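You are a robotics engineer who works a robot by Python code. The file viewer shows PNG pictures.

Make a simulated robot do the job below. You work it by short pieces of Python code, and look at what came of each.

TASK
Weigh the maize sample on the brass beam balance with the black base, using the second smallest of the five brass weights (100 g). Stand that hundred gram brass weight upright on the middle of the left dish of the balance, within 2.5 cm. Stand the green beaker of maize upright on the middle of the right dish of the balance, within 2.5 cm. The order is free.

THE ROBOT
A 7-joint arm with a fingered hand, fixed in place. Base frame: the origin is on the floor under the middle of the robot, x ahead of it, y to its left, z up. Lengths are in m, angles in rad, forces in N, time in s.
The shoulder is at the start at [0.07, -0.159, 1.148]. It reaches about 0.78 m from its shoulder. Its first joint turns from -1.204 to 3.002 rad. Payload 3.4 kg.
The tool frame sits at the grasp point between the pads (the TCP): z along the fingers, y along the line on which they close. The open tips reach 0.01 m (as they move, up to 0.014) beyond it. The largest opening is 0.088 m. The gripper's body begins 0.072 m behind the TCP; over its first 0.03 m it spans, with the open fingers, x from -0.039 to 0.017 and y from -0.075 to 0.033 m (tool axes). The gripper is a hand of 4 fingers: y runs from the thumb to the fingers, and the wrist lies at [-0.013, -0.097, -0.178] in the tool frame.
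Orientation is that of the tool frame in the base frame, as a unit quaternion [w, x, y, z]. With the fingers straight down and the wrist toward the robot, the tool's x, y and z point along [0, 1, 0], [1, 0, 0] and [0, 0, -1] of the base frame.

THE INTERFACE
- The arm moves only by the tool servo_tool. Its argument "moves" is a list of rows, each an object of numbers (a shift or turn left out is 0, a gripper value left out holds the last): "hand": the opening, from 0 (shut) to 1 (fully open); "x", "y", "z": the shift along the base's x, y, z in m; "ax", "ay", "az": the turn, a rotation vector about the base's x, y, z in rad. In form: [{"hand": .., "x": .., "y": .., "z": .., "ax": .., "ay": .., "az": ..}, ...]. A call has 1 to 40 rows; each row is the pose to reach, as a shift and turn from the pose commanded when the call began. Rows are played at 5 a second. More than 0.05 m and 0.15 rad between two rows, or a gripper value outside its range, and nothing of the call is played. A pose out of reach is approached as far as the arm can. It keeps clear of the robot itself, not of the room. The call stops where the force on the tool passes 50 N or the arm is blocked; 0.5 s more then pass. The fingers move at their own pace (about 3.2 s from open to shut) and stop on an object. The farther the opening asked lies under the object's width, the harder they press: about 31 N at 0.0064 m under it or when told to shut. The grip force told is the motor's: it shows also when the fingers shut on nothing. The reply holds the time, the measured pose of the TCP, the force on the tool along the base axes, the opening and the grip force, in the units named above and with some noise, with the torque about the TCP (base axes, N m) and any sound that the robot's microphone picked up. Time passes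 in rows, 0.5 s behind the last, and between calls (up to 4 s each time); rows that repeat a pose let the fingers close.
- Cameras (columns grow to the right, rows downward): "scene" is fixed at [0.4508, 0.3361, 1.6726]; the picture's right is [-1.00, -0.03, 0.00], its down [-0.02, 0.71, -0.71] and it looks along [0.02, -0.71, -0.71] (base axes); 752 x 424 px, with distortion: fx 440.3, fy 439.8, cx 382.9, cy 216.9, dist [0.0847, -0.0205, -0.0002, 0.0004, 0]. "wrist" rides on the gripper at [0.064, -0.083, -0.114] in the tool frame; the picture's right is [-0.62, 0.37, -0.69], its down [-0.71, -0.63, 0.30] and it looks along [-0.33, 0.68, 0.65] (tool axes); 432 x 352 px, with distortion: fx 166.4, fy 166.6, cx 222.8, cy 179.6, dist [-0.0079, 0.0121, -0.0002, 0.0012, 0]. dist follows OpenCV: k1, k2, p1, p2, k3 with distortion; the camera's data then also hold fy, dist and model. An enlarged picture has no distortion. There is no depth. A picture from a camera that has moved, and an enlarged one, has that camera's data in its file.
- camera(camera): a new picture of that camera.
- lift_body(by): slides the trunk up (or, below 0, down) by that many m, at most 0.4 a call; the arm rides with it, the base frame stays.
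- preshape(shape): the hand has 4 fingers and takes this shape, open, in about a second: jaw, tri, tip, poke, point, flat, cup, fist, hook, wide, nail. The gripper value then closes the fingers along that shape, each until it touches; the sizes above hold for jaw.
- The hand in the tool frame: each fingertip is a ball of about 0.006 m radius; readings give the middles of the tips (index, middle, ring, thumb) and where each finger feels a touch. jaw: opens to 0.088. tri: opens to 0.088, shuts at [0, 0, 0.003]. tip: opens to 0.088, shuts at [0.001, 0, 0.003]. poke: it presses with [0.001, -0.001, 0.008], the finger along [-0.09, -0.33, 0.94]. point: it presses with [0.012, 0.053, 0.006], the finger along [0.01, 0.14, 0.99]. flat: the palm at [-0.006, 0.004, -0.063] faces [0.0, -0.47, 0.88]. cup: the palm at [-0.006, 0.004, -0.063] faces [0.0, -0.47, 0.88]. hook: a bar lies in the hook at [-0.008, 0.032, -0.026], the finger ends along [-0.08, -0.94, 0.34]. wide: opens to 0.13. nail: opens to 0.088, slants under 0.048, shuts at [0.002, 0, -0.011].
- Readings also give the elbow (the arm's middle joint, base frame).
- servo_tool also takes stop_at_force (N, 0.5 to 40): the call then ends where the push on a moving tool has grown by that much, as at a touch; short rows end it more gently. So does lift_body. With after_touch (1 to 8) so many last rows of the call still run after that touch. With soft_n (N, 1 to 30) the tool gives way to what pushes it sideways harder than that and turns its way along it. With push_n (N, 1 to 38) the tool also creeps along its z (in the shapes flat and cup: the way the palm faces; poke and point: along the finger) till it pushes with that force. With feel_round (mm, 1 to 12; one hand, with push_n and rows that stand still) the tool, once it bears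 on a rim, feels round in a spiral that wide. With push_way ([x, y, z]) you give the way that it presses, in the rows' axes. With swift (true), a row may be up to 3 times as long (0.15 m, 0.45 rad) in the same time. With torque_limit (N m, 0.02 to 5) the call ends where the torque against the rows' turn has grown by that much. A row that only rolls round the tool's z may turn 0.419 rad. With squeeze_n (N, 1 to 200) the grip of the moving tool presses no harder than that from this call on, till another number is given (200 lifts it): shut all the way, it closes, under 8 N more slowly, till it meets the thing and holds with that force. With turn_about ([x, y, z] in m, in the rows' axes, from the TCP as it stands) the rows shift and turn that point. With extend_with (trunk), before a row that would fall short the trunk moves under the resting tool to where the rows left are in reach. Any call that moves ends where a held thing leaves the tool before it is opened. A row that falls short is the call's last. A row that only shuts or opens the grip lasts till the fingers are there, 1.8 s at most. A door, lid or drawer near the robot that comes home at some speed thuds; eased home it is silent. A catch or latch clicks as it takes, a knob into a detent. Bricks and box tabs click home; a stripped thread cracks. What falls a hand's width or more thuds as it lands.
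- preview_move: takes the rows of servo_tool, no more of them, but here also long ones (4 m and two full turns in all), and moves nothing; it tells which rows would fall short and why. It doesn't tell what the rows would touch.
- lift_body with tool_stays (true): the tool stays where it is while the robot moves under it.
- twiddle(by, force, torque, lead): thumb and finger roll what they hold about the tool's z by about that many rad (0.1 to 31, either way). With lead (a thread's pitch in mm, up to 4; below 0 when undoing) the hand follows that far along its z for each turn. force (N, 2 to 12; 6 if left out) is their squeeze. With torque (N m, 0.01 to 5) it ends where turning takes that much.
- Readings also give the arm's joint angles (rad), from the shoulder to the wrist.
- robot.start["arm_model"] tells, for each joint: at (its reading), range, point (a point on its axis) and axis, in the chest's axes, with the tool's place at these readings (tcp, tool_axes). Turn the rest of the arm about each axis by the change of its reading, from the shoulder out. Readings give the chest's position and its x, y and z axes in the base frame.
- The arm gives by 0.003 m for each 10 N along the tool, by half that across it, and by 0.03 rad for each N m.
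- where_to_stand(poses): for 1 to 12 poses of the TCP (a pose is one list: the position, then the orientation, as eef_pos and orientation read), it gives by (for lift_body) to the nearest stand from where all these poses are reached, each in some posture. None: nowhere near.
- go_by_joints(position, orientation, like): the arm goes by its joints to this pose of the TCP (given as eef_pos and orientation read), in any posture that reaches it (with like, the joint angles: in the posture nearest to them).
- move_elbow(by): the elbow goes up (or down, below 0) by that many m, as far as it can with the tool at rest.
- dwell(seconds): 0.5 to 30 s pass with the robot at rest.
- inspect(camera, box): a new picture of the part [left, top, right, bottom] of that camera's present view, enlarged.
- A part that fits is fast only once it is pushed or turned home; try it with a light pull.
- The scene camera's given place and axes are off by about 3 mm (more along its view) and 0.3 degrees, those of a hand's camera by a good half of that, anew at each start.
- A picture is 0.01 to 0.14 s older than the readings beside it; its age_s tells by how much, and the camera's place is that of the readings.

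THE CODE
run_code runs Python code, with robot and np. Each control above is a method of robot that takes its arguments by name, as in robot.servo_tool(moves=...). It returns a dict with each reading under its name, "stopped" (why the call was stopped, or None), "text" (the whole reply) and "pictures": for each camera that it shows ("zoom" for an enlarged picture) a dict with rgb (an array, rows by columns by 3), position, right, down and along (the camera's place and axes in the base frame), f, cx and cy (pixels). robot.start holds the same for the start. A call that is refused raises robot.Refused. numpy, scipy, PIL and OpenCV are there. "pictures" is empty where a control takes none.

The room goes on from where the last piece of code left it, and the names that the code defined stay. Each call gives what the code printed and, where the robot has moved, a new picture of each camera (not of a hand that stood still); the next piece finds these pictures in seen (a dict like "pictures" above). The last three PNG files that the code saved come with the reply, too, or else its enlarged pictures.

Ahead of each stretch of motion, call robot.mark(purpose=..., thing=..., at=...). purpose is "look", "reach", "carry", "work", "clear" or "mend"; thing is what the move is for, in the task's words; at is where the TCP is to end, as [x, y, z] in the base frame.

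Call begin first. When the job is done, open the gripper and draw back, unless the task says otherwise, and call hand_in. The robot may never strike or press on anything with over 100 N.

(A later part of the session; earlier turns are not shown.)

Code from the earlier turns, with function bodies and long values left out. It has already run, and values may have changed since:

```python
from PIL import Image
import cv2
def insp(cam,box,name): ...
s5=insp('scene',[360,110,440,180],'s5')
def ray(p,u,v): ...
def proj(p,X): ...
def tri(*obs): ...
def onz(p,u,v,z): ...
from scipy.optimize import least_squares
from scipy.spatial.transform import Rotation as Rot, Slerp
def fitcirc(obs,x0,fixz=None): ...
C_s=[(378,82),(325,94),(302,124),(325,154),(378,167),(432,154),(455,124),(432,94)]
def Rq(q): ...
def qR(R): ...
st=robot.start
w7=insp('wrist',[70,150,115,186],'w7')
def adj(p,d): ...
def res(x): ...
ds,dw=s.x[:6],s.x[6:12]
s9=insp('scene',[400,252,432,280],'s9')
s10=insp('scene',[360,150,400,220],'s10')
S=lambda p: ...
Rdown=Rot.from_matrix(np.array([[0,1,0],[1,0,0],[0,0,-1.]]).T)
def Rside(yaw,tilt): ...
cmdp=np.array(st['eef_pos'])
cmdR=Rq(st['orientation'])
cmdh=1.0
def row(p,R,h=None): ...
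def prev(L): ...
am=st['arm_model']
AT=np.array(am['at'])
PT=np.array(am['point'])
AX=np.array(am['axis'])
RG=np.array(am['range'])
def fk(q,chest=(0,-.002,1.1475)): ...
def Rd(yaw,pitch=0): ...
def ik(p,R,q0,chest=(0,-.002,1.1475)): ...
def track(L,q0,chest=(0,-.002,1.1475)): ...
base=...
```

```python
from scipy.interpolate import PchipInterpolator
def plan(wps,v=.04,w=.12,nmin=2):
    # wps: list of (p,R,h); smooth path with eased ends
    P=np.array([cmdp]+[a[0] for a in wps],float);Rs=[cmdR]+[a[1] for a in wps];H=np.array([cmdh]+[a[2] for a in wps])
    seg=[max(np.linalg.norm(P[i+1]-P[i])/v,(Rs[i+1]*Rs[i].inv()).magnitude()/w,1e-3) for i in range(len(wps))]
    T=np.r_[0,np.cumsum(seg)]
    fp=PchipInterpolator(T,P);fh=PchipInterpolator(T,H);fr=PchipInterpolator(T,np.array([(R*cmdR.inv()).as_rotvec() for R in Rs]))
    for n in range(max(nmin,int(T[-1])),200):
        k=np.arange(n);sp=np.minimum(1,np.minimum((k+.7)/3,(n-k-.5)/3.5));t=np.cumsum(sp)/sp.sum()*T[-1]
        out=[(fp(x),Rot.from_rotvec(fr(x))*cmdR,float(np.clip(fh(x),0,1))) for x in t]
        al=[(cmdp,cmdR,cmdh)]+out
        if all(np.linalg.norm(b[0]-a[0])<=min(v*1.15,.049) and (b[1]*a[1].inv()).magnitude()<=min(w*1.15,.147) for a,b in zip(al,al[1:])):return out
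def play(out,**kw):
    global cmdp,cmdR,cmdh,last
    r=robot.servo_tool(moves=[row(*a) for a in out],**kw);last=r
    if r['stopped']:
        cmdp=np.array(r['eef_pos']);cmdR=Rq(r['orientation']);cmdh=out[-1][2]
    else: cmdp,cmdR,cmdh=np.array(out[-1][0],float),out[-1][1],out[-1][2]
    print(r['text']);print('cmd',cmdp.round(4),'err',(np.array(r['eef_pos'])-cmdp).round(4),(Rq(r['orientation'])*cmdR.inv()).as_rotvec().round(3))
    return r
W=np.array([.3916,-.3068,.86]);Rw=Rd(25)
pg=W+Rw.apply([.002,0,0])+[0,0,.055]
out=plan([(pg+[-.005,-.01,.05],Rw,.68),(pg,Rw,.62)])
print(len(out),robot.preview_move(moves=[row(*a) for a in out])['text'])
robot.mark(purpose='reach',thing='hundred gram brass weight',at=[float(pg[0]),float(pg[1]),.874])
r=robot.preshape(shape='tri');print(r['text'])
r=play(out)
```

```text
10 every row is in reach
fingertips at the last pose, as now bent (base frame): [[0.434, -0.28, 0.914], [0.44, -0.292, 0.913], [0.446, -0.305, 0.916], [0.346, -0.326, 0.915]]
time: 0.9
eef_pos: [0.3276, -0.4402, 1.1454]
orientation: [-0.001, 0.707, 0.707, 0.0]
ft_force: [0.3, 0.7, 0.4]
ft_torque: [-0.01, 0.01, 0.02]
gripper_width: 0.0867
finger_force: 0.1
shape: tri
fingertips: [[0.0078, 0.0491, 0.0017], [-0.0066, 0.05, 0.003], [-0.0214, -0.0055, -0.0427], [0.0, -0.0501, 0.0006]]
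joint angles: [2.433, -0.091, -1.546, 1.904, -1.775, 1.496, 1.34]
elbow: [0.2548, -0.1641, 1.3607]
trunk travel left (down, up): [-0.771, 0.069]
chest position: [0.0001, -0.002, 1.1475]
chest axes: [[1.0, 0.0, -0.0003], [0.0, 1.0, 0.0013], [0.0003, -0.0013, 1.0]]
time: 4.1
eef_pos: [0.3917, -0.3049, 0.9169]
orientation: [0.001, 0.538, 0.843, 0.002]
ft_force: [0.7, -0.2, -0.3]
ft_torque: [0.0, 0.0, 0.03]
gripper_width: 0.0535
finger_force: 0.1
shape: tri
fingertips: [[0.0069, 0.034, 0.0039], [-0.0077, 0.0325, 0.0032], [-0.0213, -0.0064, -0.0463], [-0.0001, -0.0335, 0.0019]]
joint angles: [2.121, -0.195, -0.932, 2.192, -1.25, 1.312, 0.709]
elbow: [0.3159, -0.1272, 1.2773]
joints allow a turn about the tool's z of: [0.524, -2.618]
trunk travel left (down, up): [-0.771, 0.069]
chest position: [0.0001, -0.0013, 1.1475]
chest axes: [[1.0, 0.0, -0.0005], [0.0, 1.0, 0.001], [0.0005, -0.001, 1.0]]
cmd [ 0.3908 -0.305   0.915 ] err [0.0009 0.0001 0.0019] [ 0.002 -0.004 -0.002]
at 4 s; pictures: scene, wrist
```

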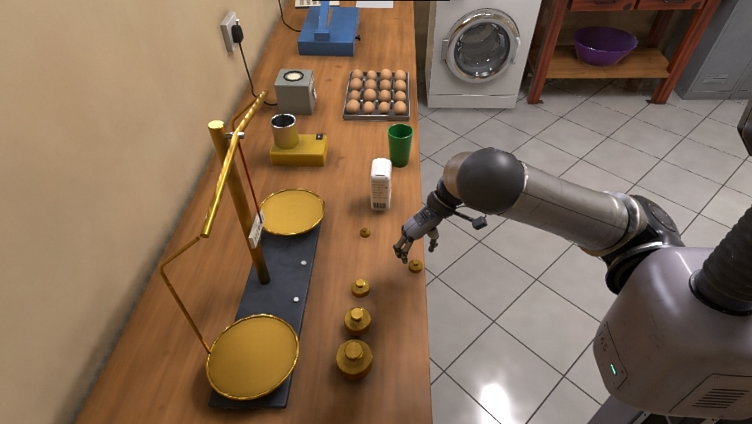

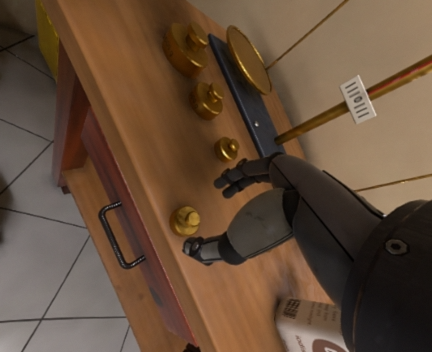

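```python
def circ(c,r,n=60): a=np.linspace(0,2*np.pi,n);return np.c_[c[0]+r*np.cos(a),c[1]+r*np.sin(a),np.full(n,c[2])]
def draw(p,curves,name,sc=1,pts=None):
    im=cv2.resize(p['rgb'],None,fx=sc,fy=sc,interpolation=cv2.INTER_CUBIC)
    for c in curves:
        for u,v in (proj(p,c)+.5)*sc-.5: cv2.circle(im,(int(round(u)),int(round(v))),1,(0,255,255),-1)
    if pts is not None:
        for X in pts:
            u,v=(proj(p,X)[0]+.5)*sc-.5;cv2.circle(im,(int(u),int(v)),int(.006*p['f']*sc/np.dot(X-p['position'],p['along'])),(255,0,0),1)
    Image.fromarray(im).save(name+'.png')
def tipsof(r): return np.array(r['eef_pos'])+Rq(r['orientation']).apply(r['fingertips'])
w8=insp('wrist',[150,170,250,270],'w8')
s12=insp('scene',[385,225,450,280],'s12')
wc=lambda W:[circ(W,.016),circ(W+[0,0,.0127],.016),circ(W+[0,0,.0235],.007,20)]
draw(w8,wc(W),'w8',2,tipsof(last));draw(S(s12),wc(W),'s12',1,tipsof(last))
```

```text
w8 (349, 432, 3) {'position': array([ 0.2872, -0.281 ,  1.0308]), 'right': array([ 0.5918, -0.4108,  0.6935]), 'down': array([-0.2708, -0.9117, -0.309 ]), 'along': array([ 0.7592, -0.005 , -0.6508]), 'f': 580.8, 'cx': 296.0, 'cy': 33.3, 'age_s': 0.041}
s12 (421, 752, 3) {'position': array([0.4508, 0.3361, 1.6726]), 'right': array([-0.9995, -0.0331,  0.    ]), 'down': array([-0.0234,  0.7067, -0.7071]), 'along': array([ 0.0234, -0.7067, -0.7071]), 'f': 3364.7, 'cx': 112.0, 'cy': -61.7, 'age_s': 0.041}
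at 4 s; pictures: w8.png, s12.png
```

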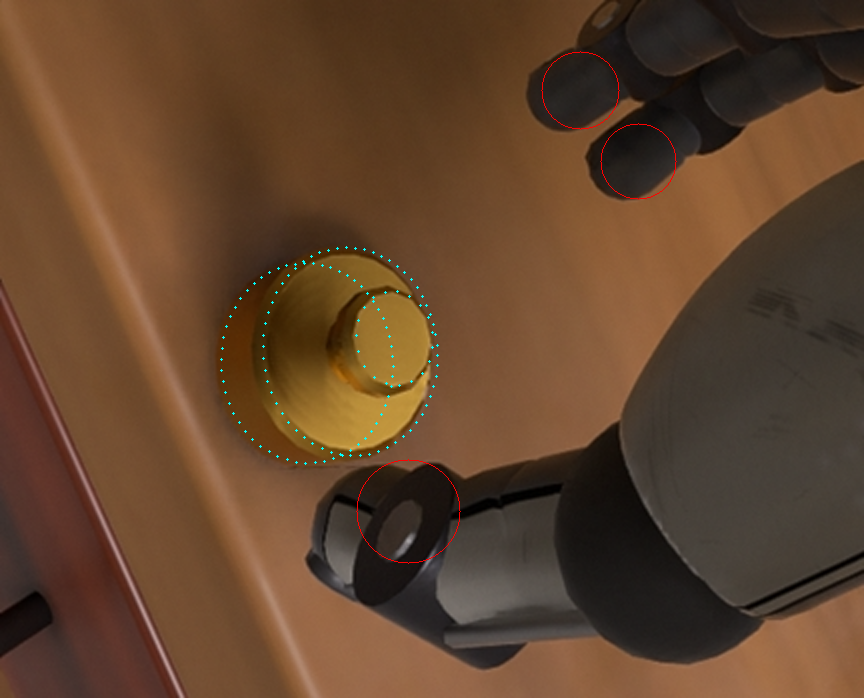

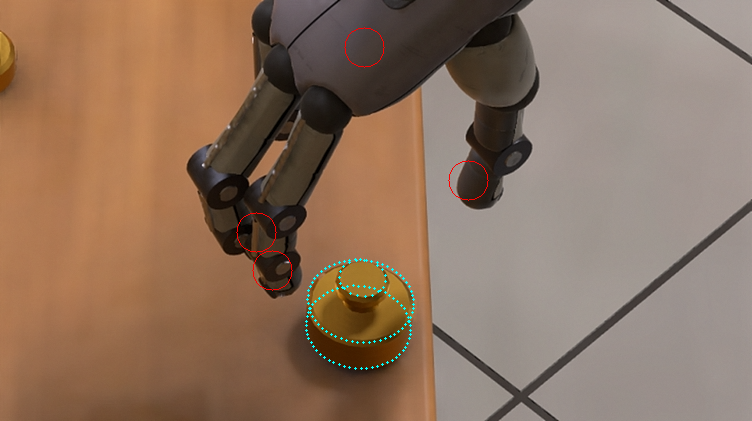

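```python
X,e=tri((w8,196,169.5),(S(s9),372,143),(adj(w7,dw),228,146));print(X,e,tri((w8,196,169.5),(S(s9),372,143)))
g=np.array([.3914,-.3063,.8712])
r=play(plan([(g,Rw,.56)],v=.015))
print(tipsof(r).round(4))
w9=insp('wrist',[160,160,260,270],'w9');draw(w9,wc(W),'w9',2,tipsof(last))
```

```text
[ 0.3915 -0.3069  0.8828] [0.0002, 0.0001, 0.0002] (array([ 0.3915, -0.307 ,  0.8827]), [0.0001, 0.0001])
time: 5.5
eef_pos: [0.3918, -0.3067, 0.8725]
orientation: [0.001, 0.538, 0.843, 0.002]
ft_force: [-0.2, 0.7, 0.7]
ft_torque: [-0.01, 0.02, -0.02]
gripper_width: 0.0488
finger_force: 0.1
shape: tri
fingertips: [[0.0075, 0.0311, 0.004], [-0.0065, 0.0309, 0.0032], [-0.0213, -0.0064, -0.0463], [0.0002, -0.0313, 0.0021]]
joint angles: [2.018, -0.127, -0.855, 2.14, -1.143, 1.285, 0.625]
elbow: [0.333, -0.1467, 1.2509]
joints allow a turn about the tool's z of: [0.873, -2.793]
trunk travel left (down, up): [-0.771, 0.069]
chest position: [0.0002, -0.0014, 1.1475]
chest axes: [[1.0, 0.0, -0.0006], [0.0, 1.0, 0.0011], [0.0006, -0.0011, 1.0]]
cmd [ 0.3914 -0.3063  0.8712] err [ 0.0004 -0.0004  0.0013] [ 0.002 -0.004 -0.002]
[[ 0.4169 -0.2868  0.8686]
 [ 0.4226 -0.2996  0.8694]
 [ 0.3948 -0.3288  0.9188]
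 [ 0.3633 -0.3197  0.8703]]
w9 (349, 432, 3) {'position': array([ 0.289 , -0.2831,  0.986 ]), 'right': array([ 0.5933, -0.4069,  0.6946]), 'down': array([-0.2681, -0.9134, -0.3061]), 'along': array([ 0.759 , -0.0046, -0.651 ]), 'f': 527.8, 'cx': 257.0, 'cy': 62.2, 'age_s': 0.05}
at 6 s; pictures: scene, wrist, w9.png
```

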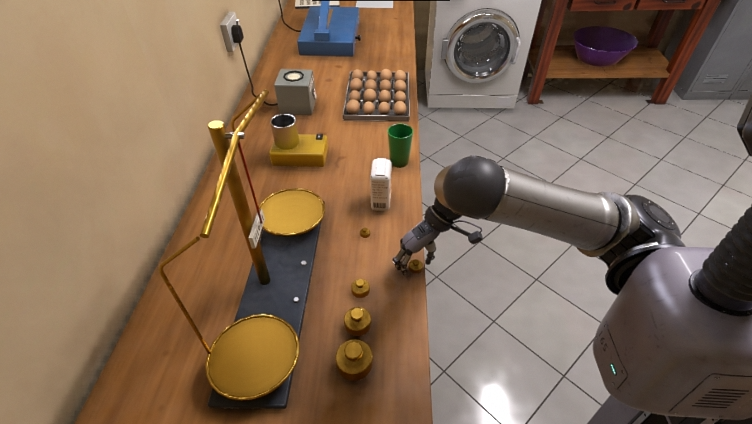

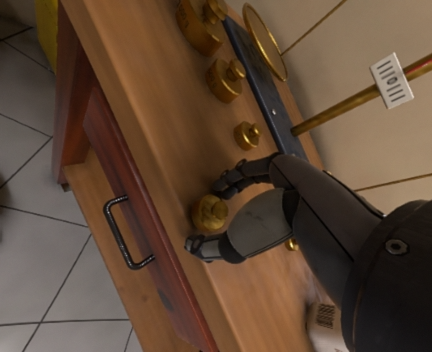

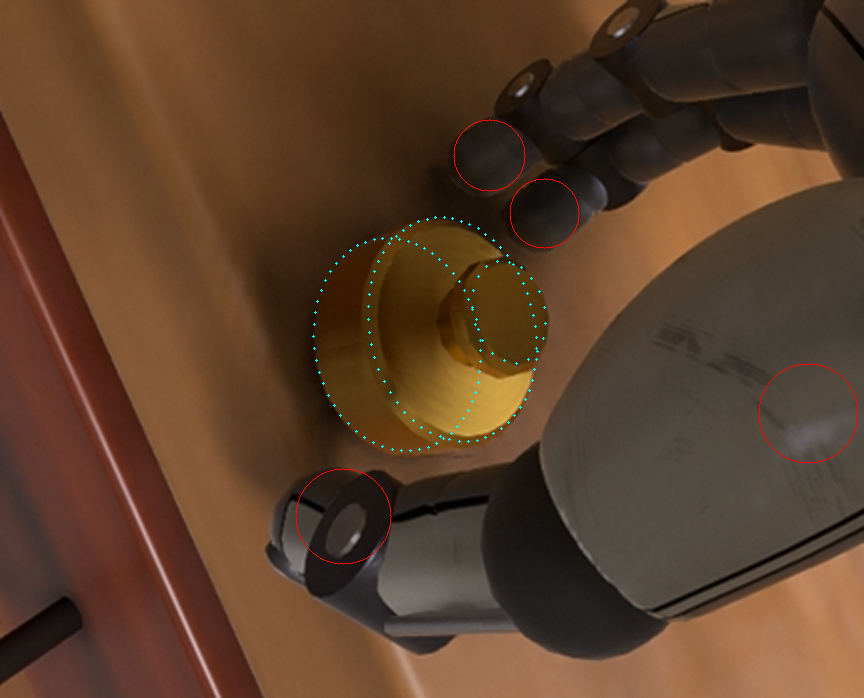

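```python
g2=cmdp+[-.0003,-.0008,-.0015]
r=play([(g2,Rw,.48),(g2,Rw,0.0)],squeeze_n=14)
print(tipsof(r).round(4))
w9=insp('wrist',[160,160,260,270],'w9');draw(w9,wc(W),'w9',2,tipsof(last))
s12=insp('scene',[385,235,450,290],'s12')
```

```text
time: 7.5
eef_pos: [0.3909, -0.3062, 0.87]
orientation: [0.001, 0.538, 0.843, 0.002]
ft_force: [-0.6, 0.9, -0.8]
ft_torque: [-0.03, 0.01, 0.01]
gripper_width: 0.0263
finger_force: 10.3
shape: tri
fingertips: [[0.0079, 0.017, 0.0027], [-0.007, 0.0182, 0.0026], [-0.0211, -0.0055, -0.05], [0.0011, -0.0199, 0.0024]]
touch: [[0.0064, 0.0124, 0.0026], [-0.0058, 0.0146, 0.0033], -, [0.0, -0.016, 0.0023]]
joint angles: [2.012, -0.124, -0.853, 2.14, -1.14, 1.286, 0.62]
elbow: [0.3291, -0.1435, 1.2469]
joints allow a turn about the tool's z of: [0.873, -2.793]
trunk travel left (down, up): [-0.771, 0.069]
chest position: [0.0001, -0.0014, 1.1475]
chest axes: [[1.0, 0.0, -0.0006], [0.0, 1.0, 0.0012], [0.0006, -0.0012, 1.0]]
cmd [ 0.3911 -0.3071  0.8697] err [-0.0002  0.0009  0.0003] [ 0.002 -0.004 -0.002]
[[ 0.403  -0.2919  0.8674]
 [ 0.4104 -0.3049  0.8675]
 [ 0.3946 -0.3278  0.92  ]
 [ 0.3724 -0.3136  0.8675]]
w9 (349, 432, 3) {'position': array([ 0.2869, -0.283 ,  0.9851]), 'right': array([ 0.5929, -0.4084,  0.694 ]), 'down': array([-0.2702, -0.9127, -0.3064]), 'along': array([ 0.7586, -0.0058, -0.6516]), 'f': 527.8, 'cx': 257.0, 'cy': 62.2, 'age_s': 0.031}
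s12 (421, 752, 3) {'position': array([0.4508, 0.3361, 1.6726]), 'right': array([-0.9995, -0.0331,  0.    ]), 'down': array([-0.0234,  0.7067, -0.7071]), 'along': array([ 0.0234, -0.7067, -0.7071]), 'f': 3369.7, 'cx': 111.7, 'cy': -138.2, 'age_s': 0.031}
at 7 s; pictures: scene, wrist, w9.png, s12.png
```

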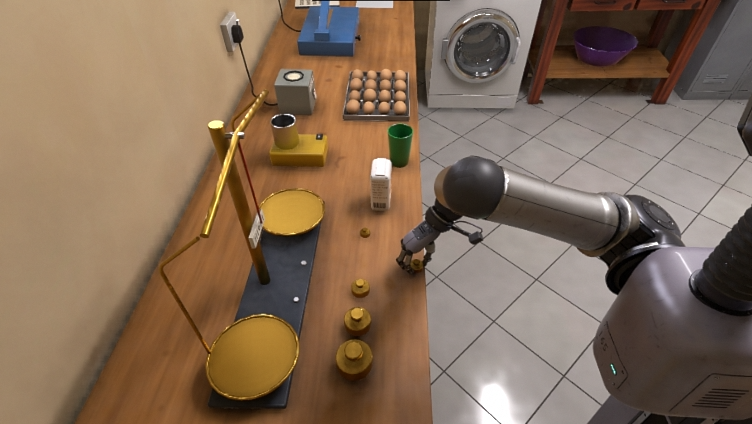

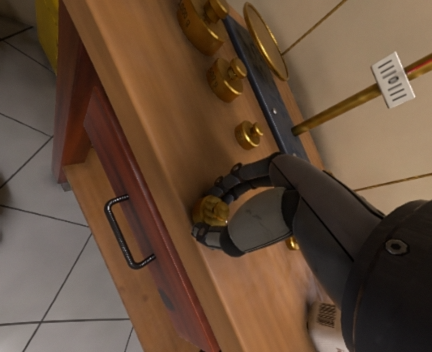

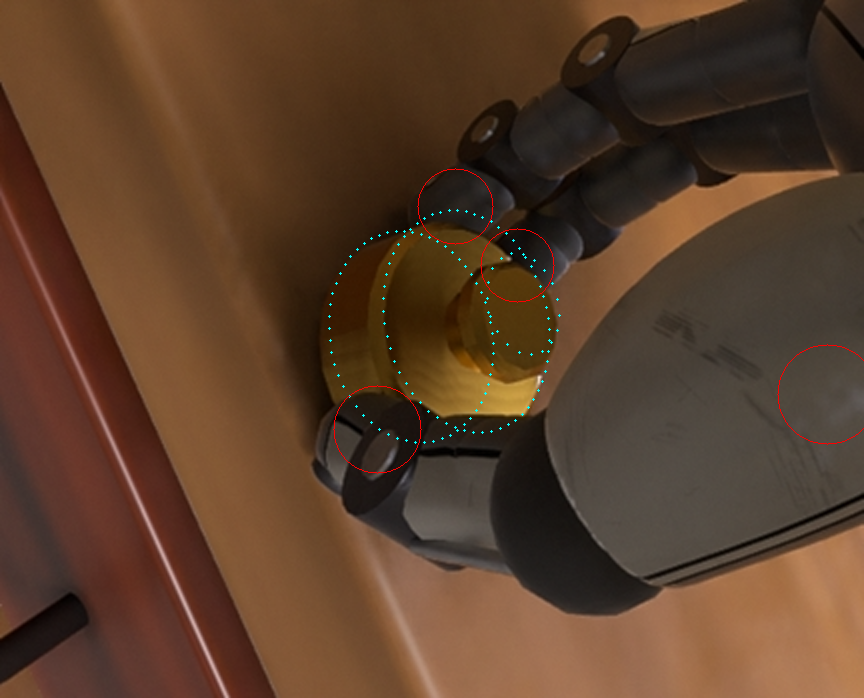

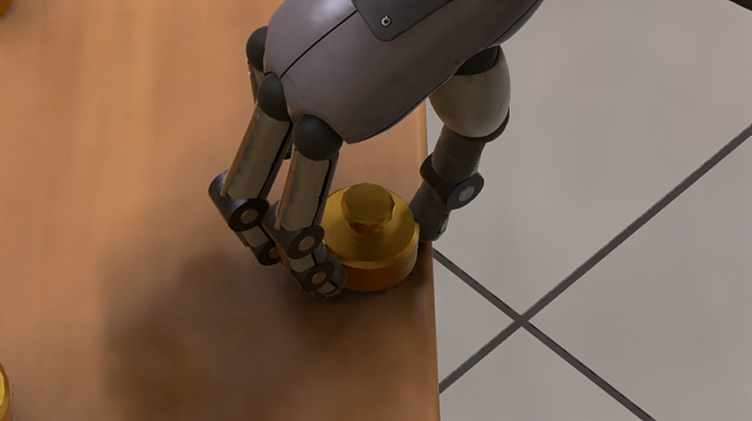

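```python
DL=np.array([.700,-.060])
out=plan([(cmdp+[.002,.002,.04],Rw,0),([.45,-.26,.962],Rw,0),([.66,-.09,.962],Rw,0),([.701,-.0595,.932],Rw,0)],v=.035)
pv=robot.preview_move(moves=[row(*a) for a in out]+[row([.701,-.06,.885],Rw)]);print(len(out),pv['text'])
if pv['text'].startswith('every'):
    robot.mark(purpose='carry',thing='hundred gram brass weight',at=[.701,-.06,.895])
    r=play(out)
    w10=insp('wrist',[110,100,310,300],'w10');draw(w10,[circ([.7,-.06,.9065],.081)],'w10',2)
    s13=insp('scene',[195,290,315,410],'s13')
```

```text
16 every row is in reach
fingertips at the last pose, as now bent (base frame): [[0.714, -0.046, 0.883], [0.721, -0.059, 0.883], [0.705, -0.081, 0.936], [0.683, -0.067, 0.884]]
time: 11.6
eef_pos: [0.7026, -0.0586, 0.9338]
orientation: [-0.001, 0.538, 0.843, 0.0]
ft_force: [0.7, -0.1, -1.0]
ft_torque: [0.01, 0.02, 0.01]
gripper_width: 0.0232
finger_force: 13.6
shape: tri
fingertips: [[0.0063, 0.0166, 0.0033], [-0.0079, 0.0183, 0.0031], [-0.0211, -0.0047, -0.0548], [0.0, -0.0187, 0.0022]]
touch: [[0.0053, 0.0132, 0.0036], [-0.0066, 0.0151, 0.0037], -, [-0.0014, -0.015, 0.0029]]
joint angles: [1.857, -0.284, -0.473, 0.775, -2.037, 0.681, 2.264]
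elbow: [0.3407, -0.0915, 1.2027]
joints allow a turn about the tool's z of: [0.175, -0.349]
trunk travel left (down, up): [-0.771, 0.069]
chest position: [0.0005, -0.0004, 1.1481]
chest axes: [[1.0, 0.0, -0.0013], [0.0, 1.0, 0.0006], [0.0013, -0.0006, 1.0]]
cmd [ 0.701  -0.0595  0.932 ] err [0.0016 0.0009 0.0018] [ 0.001  0.002 -0.002]
w10 (349, 432, 3) {'position': array([ 0.5989, -0.0352,  1.0472]), 'right': array([ 0.5954, -0.4077,  0.6924]), 'down': array([-0.2706, -0.9131, -0.305 ]), 'along': array([ 0.7565, -0.0059, -0.6539]), 'f': 290.7, 'cx': 238.6, 'cy': 138.9, 'age_s': 0.044}
s13 (421, 752, 3) {'position': array([0.4508, 0.3361, 1.6726]), 'right': array([-0.9995, -0.0331,  0.    ]), 'down': array([-0.0234,  0.7067, -0.7071]), 'along': array([ 0.0234, -0.7067, -0.7071]), 'f': 1567.6, 'cx': 824.2, 'cy': -256.6, 'age_s': 0.044}
at 12 s; pictures: scene, wrist, w10.png, s13.png
```

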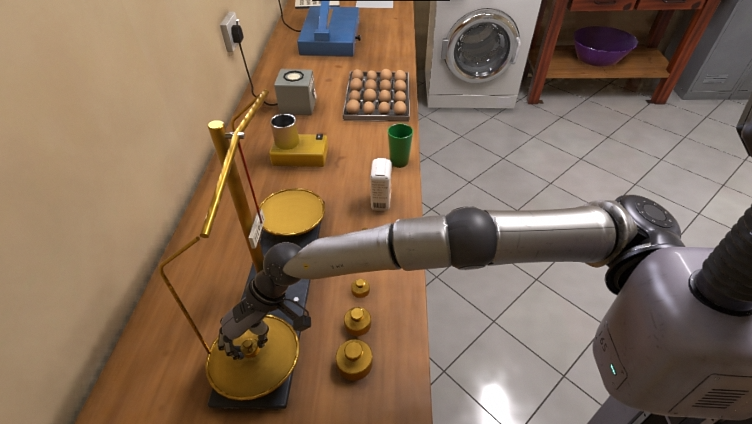

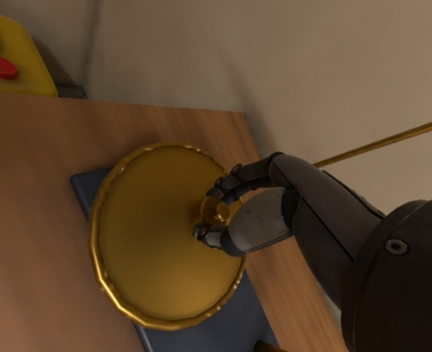

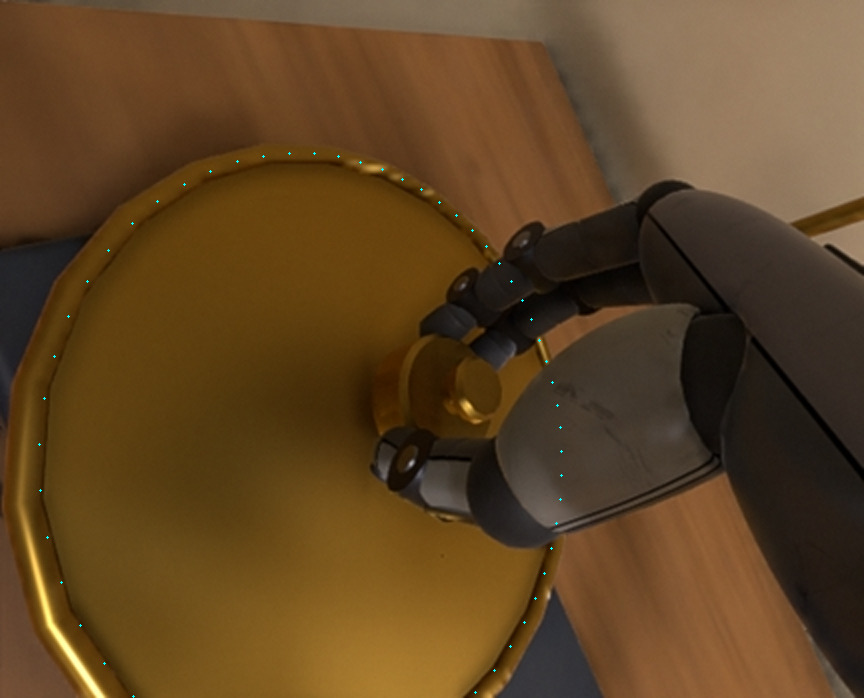

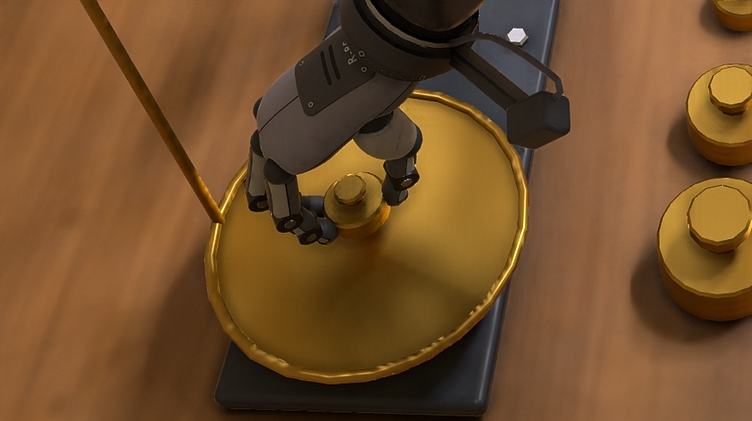

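```python
zs=[.927,.922,.917,.913,.909,.905,.902,.899,.896,.893,.8905,.888,.886]
out=[(np.array([.7005,-.060,z]),Rw,0) for z in zs]
r=play(out,stop_at_force=2.5)
w10=insp('wrist',[110,100,310,300],'w10');draw(w10,[circ([.7,-.06,.9065],.081)],'w10',2)
s13=insp('scene',[140,80,380,420],'s13')
```

```text
time: 14.3
eef_pos: [0.701, -0.0591, 0.8988]
orientation: [-0.001, 0.538, 0.843, 0.0]
ft_force: [0.7, 0.3, 1.1]
ft_torque: [0.0, -0.01, -0.04]
gripper_width: 0.0221
finger_force: 14.2
shape: tri
fingertips: [[0.008, 0.0158, 0.0045], [-0.0071, 0.0165, 0.0032], [-0.0211, -0.0047, -0.0548], [0.0012, -0.0199, 0.0022]]
touch: [[0.0057, 0.0128, 0.0049], [-0.0065, 0.0144, 0.0033], -, [0.0012, -0.0155, 0.003]]
joint angles: [1.78, -0.269, -0.469, 0.744, -2.011, 0.634, 2.225]
elbow: [0.3433, -0.1008, 1.1779]
joints allow a turn about the tool's z of: [0.175, -0.349]
trunk travel left (down, up): [-0.771, 0.069]
chest position: [0.0002, -0.0005, 1.148]
chest axes: [[1.0, 0.0, -0.001], [0.0, 1.0, 0.0007], [0.001, -0.0007, 1.0]]
stopped in row 11: the force on the tool changed by as much as was asked; the commanded pose now lies on the row's line, as far along as the tool got
cmd [ 0.701  -0.0591  0.8988] err [0. 0. 0.] [0. 0. 0.]
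w10 (349, 432, 3) {'position': array([ 0.5989, -0.0369,  1.0133]), 'right': array([ 0.5952, -0.4067,  0.693 ]), 'down': array([-0.27  , -0.9136, -0.3044]), 'along': array([ 0.7568, -0.006 , -0.6535]), 'f': 290.7, 'cx': 238.6, 'cy': 138.9, 'age_s': 0.042}
s13 (421, 752, 3) {'position': array([0.4508, 0.3361, 1.6726]), 'right': array([-0.9995, -0.0331,  0.    ]), 'down': array([-0.0234,  0.7067, -0.7071]), 'along': array([ 0.0234, -0.7067, -0.7071]), 'f': 551.1, 'cx': 476.0, 'cy': 170.1, 'age_s': 0.041}
at 14 s; pictures: scene, wrist, w10.png, s13.png
```

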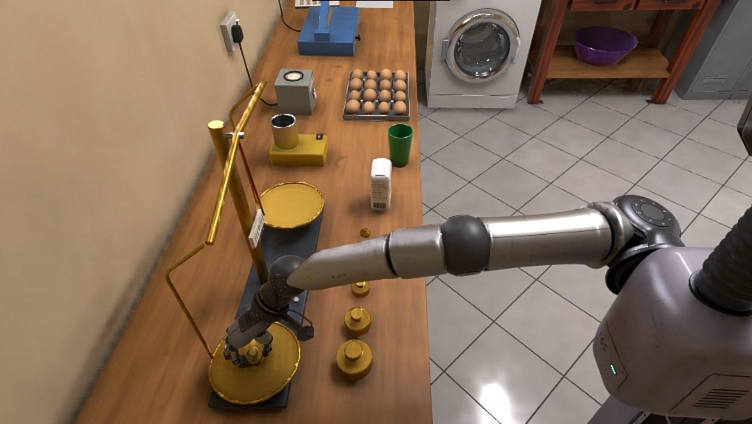

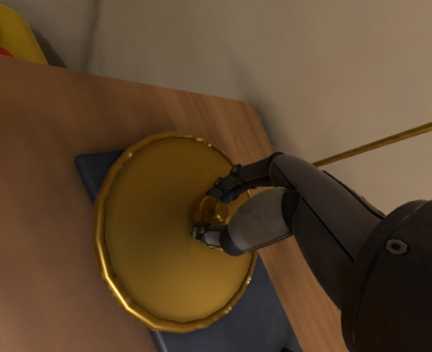

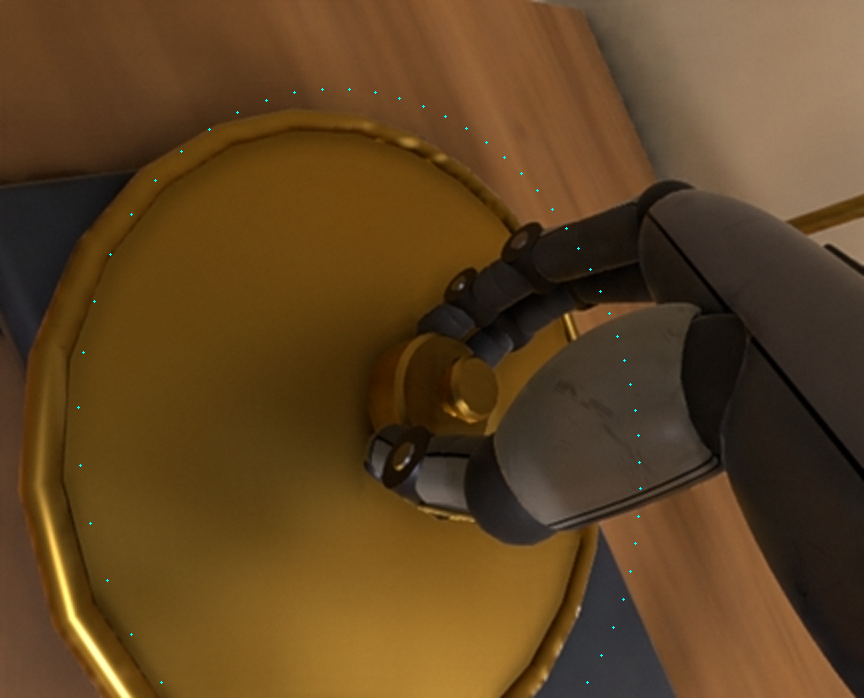

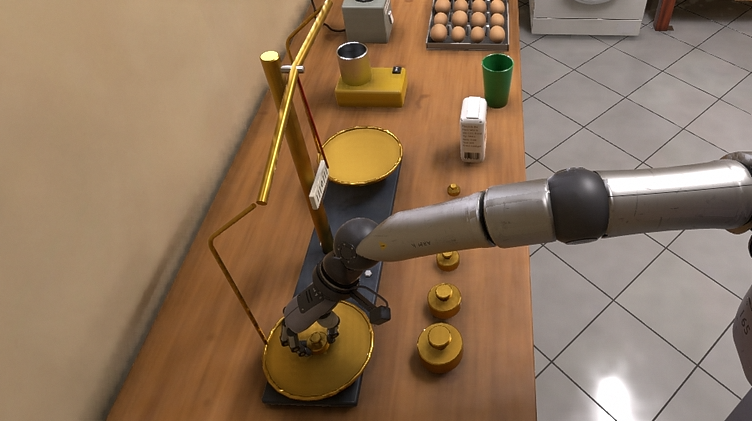

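```python
p0=cmdp.copy()
end=np.array([.655,-.085,.975])
robot.mark(purpose='clear',thing='hundred gram brass weight',at=end.tolist())
cmdh=.55
out=[(p0,Rw,.55)]+plan([(p0+[0,0,.035],Rw,.6),(end,Rw,.8)],v=.025)
r=play(out)
w11=insp('wrist',[110,100,310,300],'w11')
s14=insp('scene',[195,290,315,410],'s14')
s15=insp('scene',[240,165,340,245],'s15')
```

```text
time: 16.3
eef_pos: [0.654, -0.0851, 0.9733]
orientation: [-0.001, 0.538, 0.843, 0.0]
ft_force: [1.2, -1.1, 0.3]
ft_torque: [-0.01, -0.03, 0.01]
gripper_width: 0.0715
finger_force: 0.1
shape: tri
fingertips: [[0.0067, 0.0407, 0.0031], [-0.0072, 0.0414, 0.0044], [-0.0214, -0.0067, -0.0454], [0.0002, -0.0416, 0.0038]]
joint angles: [2.185, -0.239, -0.265, 1.229, -2.033, 0.585, 2.018]
elbow: [0.3113, -0.0995, 1.2844]
joints allow a turn about the tool's z of: [0.175, -0.873]
trunk travel left (down, up): [-0.771, 0.069]
chest position: [0.0002, -0.0005, 1.1482]
chest axes: [[1.0, 0.0, -0.001], [0.0, 1.0, 0.0007], [0.001, -0.0007, 1.0]]
cmd [ 0.655 -0.085  0.975] err [-0.001  -0.0001 -0.0017] [ 0.001  0.002 -0.002]
w11 (349, 432, 3) {'position': array([ 0.5515, -0.0623,  1.0879]), 'right': array([ 0.5951, -0.4087,  0.692 ]), 'down': array([-0.2696, -0.9126, -0.3071]), 'along': array([ 0.7571, -0.0039, -0.6533]), 'f': 290.7, 'cx': 238.6, 'cy': 138.9, 'age_s': 0.056}
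s14 (421, 752, 3) {'position': array([0.4508, 0.3361, 1.6726]), 'right': array([-0.9995, -0.0331,  0.    ]), 'down': array([-0.0234,  0.7067, -0.7071]), 'along': array([ 0.0234, -0.7067, -0.7071]), 'f': 1567.6, 'cx': 824.2, 'cy': -256.6, 'age_s': 0.023}
s15 (421, 752, 3) {'position': array([0.4508, 0.3361, 1.6726]), 'right': array([-0.9995, -0.0331,  0.    ]), 'down': array([-0.0234,  0.7067, -0.7071]), 'along': array([ 0.0234, -0.7067, -0.7071]), 'f': 2314.3, 'cx': 860.9, 'cy': 272.7, 'age_s': 0.023}
at 16 s; pictures: scene, wrist, w11.png, s14.png, s15.png
```

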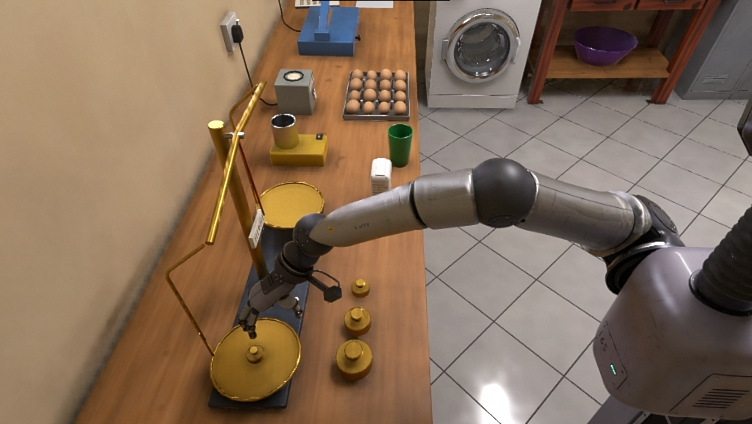

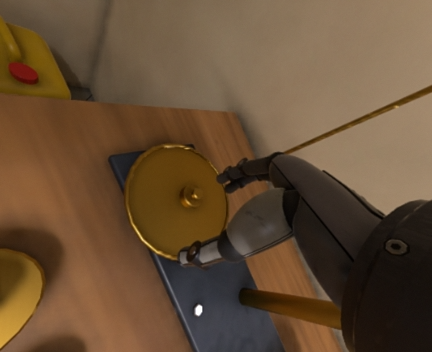

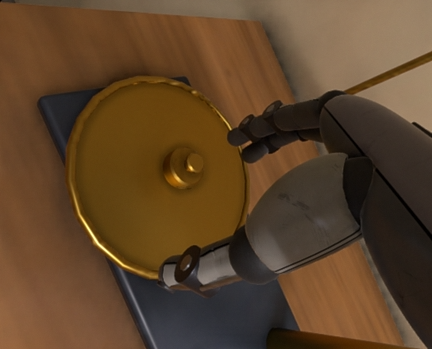

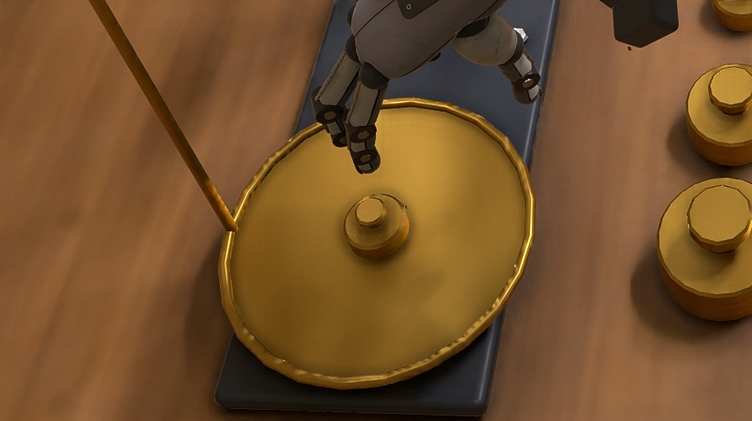

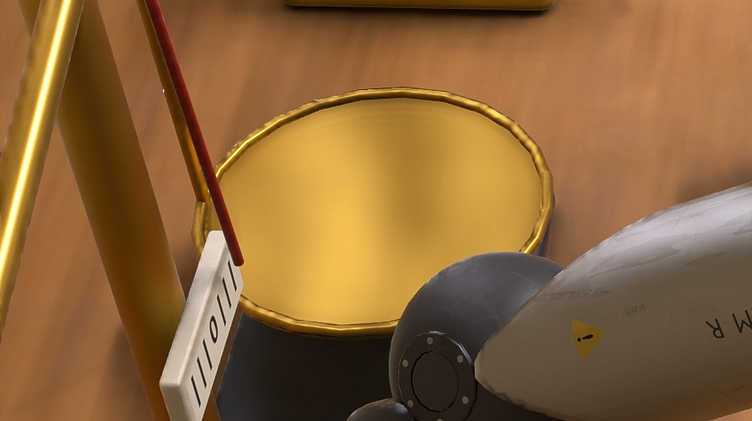

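```python
C=np.array([.430,-.7035,.86]);Rc=Rside(-15,18)
gc=C+[0,0,.078]
pgc=gc-Rc.apply([0,0,.075])
sl=Slerp([0,1],Rot.concatenate([Rw,Rc]));print((Rc*Rw.inv()).magnitude())
cmdh=1.
out=plan([([.54,-.17,1.02],sl(.14),1),([.41,-.42,1.04],sl(.55),1),([.35,-.62,1.0],sl(.92),1),(pgc,Rc,1)],v=.043,w=.125)
pv=robot.preview_move(moves=[row(*a) for a in out]+[row(gc,Rc),row(gc+[0,0,.12],Rc),row([.7,-.44,1.03],Rside(0,18)),row([.7,-.44,.96],Rside(0,18))]);print(len(out),pv['text'])
if pv['text'].startswith('every'):
    robot.mark(purpose='reach',thing='green beaker of maize',at=gc.tolist())
    robot.preshape(shape='jaw')
    r=play(out)
    cc=lambda C:[circ(C,.0275),circ(C+[0,0,.11],.035)]
    w12=insp('wrist',[90,70,310,290],'w12');draw(w12,cc(C),'w12',2,tipsof(last))
    s16=insp('scene',[360,100,480,190],'s16');draw(S(s16),cc(C),'s16',1,tipsof(last))
```

```text
2.4437052558553165
22 every row is in reach
fingertips at the last pose, as now bent (base frame): [[0.706, -0.482, 0.965], [0.702, -0.482, 0.951], [0.65, -0.435, 0.954], [0.703, -0.399, 0.958]]
time: 22.8
eef_pos: [0.3615, -0.685, 0.9598]
orientation: [0.078, 0.803, -0.107, 0.581]
ft_force: [-0.5, 0.5, -0.3]
ft_torque: [0.01, -0.02, -0.02]
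gripper_width: 0.0822
finger_force: 0.0
shape: jaw
fingertips: [[0.0051, 0.0484, 0.0031], [-0.0091, 0.049, 0.0046], [-0.0234, 0.0496, -0.0001], [0.0004, -0.0507, 0.0009]]
joint angles: [2.515, 0.948, -0.878, 1.611, -0.325, 0.895, 1.546]
elbow: [0.1703, -0.3989, 1.2539]
joints allow a turn about the tool's z of: [0.698, -1.92]
trunk travel left (down, up): [-0.771, 0.069]
chest position: [0.0001, -0.0024, 1.1473]
chest axes: [[1.0, 0.0, -0.0001], [0.0, 1.0, 0.0021], [0.0001, -0.0021, 1.0]]
cmd [ 0.3611 -0.685   0.9612] err [ 0.0004  0.     -0.0014] [ 0.     0.004 -0.004]
w12 (349, 432, 3) {'position': array([ 0.2982, -0.5817,  1.0552]), 'right': array([-0.9191, -0.1341, -0.3705]), 'down': array([ 0.2273,  0.5876, -0.7765]), 'along': array([ 0.3218, -0.798 , -0.5096]), 'f': 264.2, 'cx': 252.5, 'cy': 173.9, 'age_s': 0.057}
s16 (421, 752, 3) {'position': array([0.4508, 0.3361, 1.6726]), 'right': array([-0.9995, -0.0331,  0.    ]), 'down': array([-0.0234,  0.7067, -0.7071]), 'along': array([ 0.0234, -0.7067, -0.7071]), 'f': 2070.4, 'cx': 202.6, 'cy': 546.7, 'age_s': 0.023}
at 23 s; pictures: scene, wrist, w12.png, s16.png
```

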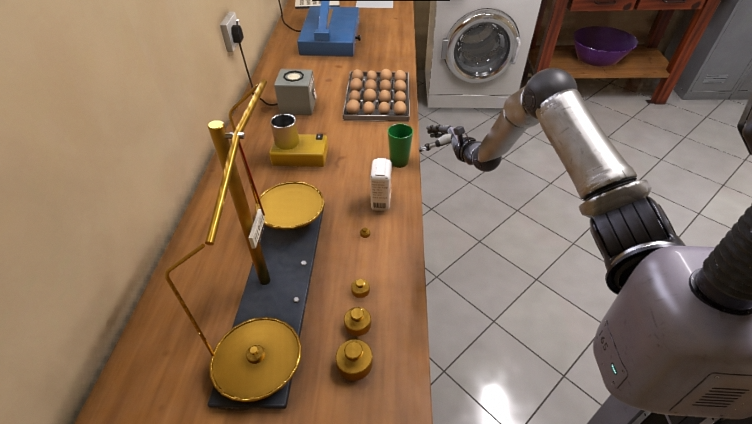

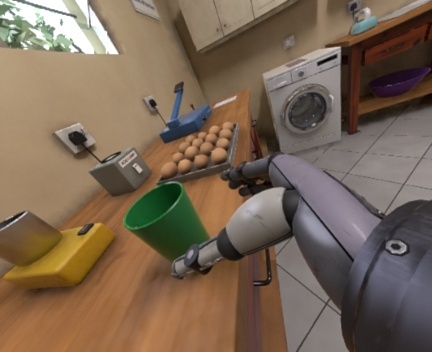

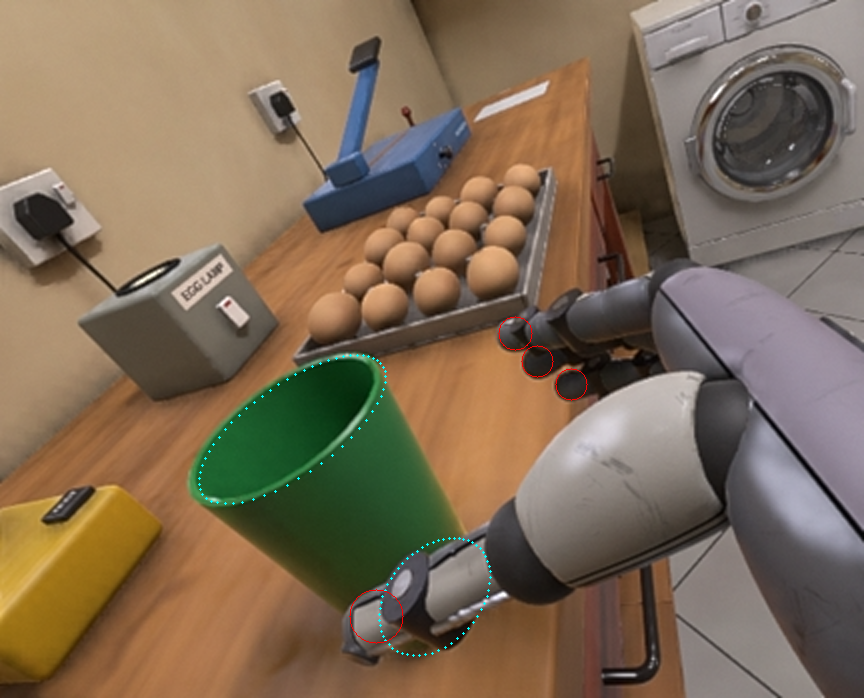

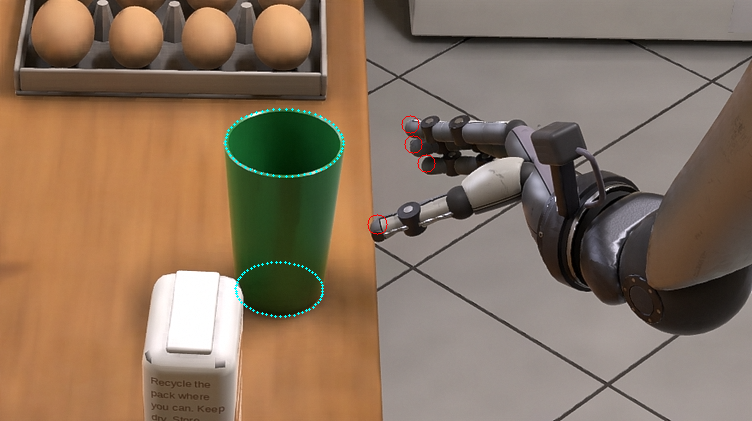

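```python
Cw=[(u/2,v/2) for u,v in[(350,353),(381,365),(375,405),(335,448),(280,484),(225,505),(192,490),(195,455),(240,402),(300,367)]]
print(fitcirc([(S(s5),C_s),(w12,Cw)],[.43,-.7,.97,.035]))
gc=np.array([.4325,-.7030,.938])
r=play(plan([(gc,Rc,1)],v=.02))
w13=insp('wrist',[110,90,310,290],'w13');draw(w13,cc(C),'w13',2,tipsof(last))
s16=insp('scene',[360,100,480,190],'s16')
```

```text
(array([ 0.4293, -0.6997,  0.9729,  0.0353]), np.float64(0.0013))
time: 24.7
eef_pos: [0.4335, -0.7031, 0.937]
orientation: [0.078, 0.803, -0.107, 0.581]
ft_force: [-0.4, -0.2, 0.1]
ft_torque: [0.0, -0.01, -0.01]
gripper_width: 0.0822
finger_force: 0.1
shape: jaw
fingertips: [[0.0051, 0.0484, 0.0031], [-0.0091, 0.049, 0.0046], [-0.0234, 0.0496, -0.0001], [0.0004, -0.0507, 0.0009]]
joint angles: [2.243, 1.047, -0.485, 1.302, -0.211, 0.724, 1.379]
elbow: [0.1888, -0.4089, 1.21]
joints allow a turn about the tool's z of: [1.745, -1.396]
trunk travel left (down, up): [-0.771, 0.069]
chest position: [0.0002, -0.0024, 1.1473]
chest axes: [[1.0, 0.0, -0.0002], [0.0, 1.0, 0.0021], [0.0002, -0.0021, 1.0]]
cmd [ 0.4325 -0.703   0.938 ] err [ 0.001  -0.0001 -0.001 ] [ 0.     0.004 -0.004]
w13 (349, 432, 3) {'position': array([ 0.3692, -0.6005,  1.0335]), 'right': array([-0.9191, -0.1333, -0.3708]), 'down': array([ 0.2271,  0.5899, -0.7749]), 'along': array([ 0.3221, -0.7964, -0.5119]), 'f': 290.7, 'cx': 238.6, 'cy': 156.4, 'age_s': 0.032}
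s16 (421, 752, 3) {'position': array([0.4508, 0.3361, 1.6726]), 'right': array([-0.9995, -0.0331,  0.    ]), 'down': array([-0.0234,  0.7067, -0.7071]), 'along': array([ 0.0234, -0.7067, -0.7071]), 'f': 2070.4, 'cx': 202.6, 'cy': 546.7, 'age_s': 0.031}
at 25 s; pictures: scene, wrist, w13.png, s16.png
```

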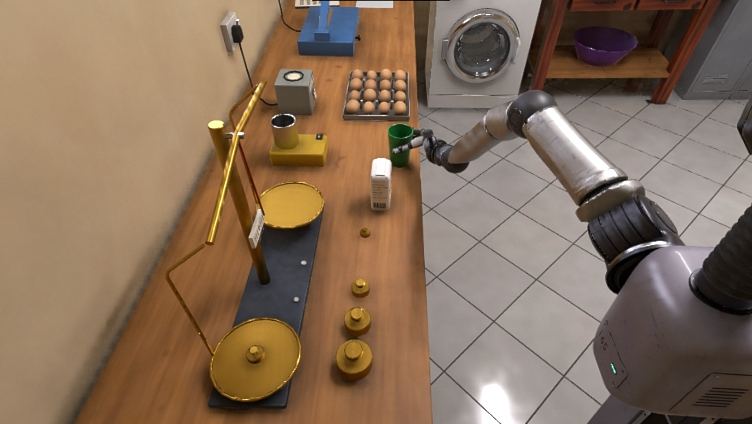

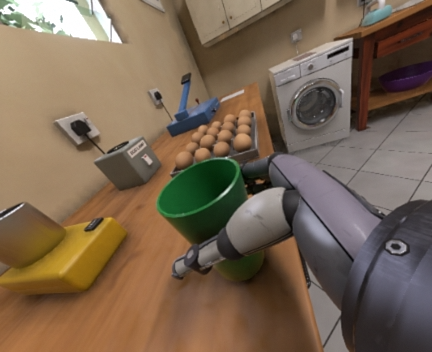

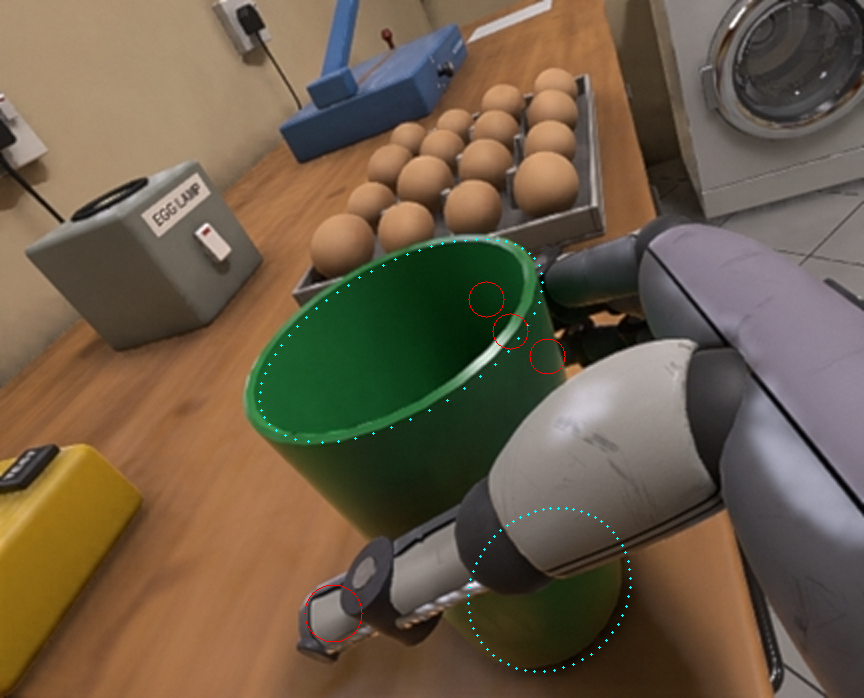

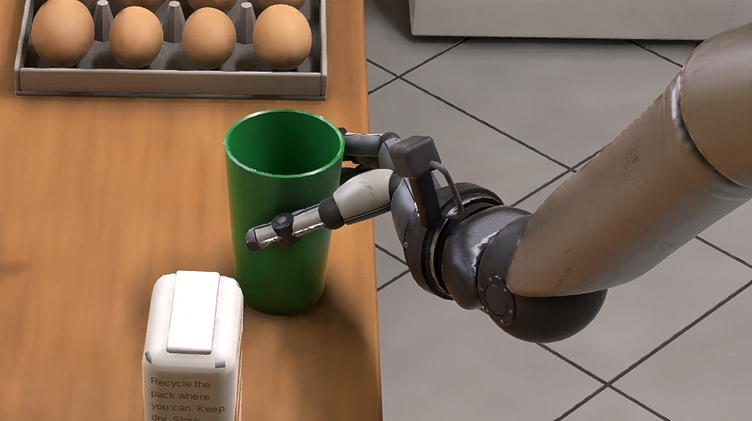

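```python
s17=insp('scene',[360,110,440,180],'s17')
Image.fromarray(np.hstack([s5['rgb'][:,250:520],s17['rgb'][:,250:520],(s5['rgb'][:,250:520]//2+s17['rgb'][:,250:520]//2)])).resize((1620,842)).save('s17.png')
Cw2=[(u/2,v/2) for u,v in[(470,234),(520,243),(538,280),(520,338),(470,390),(400,428),(320,447),(265,436),(245,395),(265,340),(325,287),(400,248)]]
print(fitcirc([(S(s5),C_s),(w13,Cw2)],[.43,-.7,.97,.035]),fitcirc([(w12,Cw),(w13,Cw2)],[.43,-.7,.97,.035]))
```

```text
s17 (421, 752, 3) {'position': array([0.4508, 0.3361, 1.6726]), 'right': array([-0.9995, -0.0331,  0.    ]), 'down': array([-0.0234,  0.7067, -0.7071]), 'along': array([ 0.0234, -0.7067, -0.7071]), 'f': 2659.9, 'cx': 272.9, 'cy': 643.0, 'age_s': 0.031}
(array([ 0.4289, -0.697 ,  0.9745,  0.0351]), np.float64(0.0011)) (array([ 0.4306, -0.7016,  0.9722,  0.0365]), np.float64(0.0011))
at 25 s; pictures: s17.png
```

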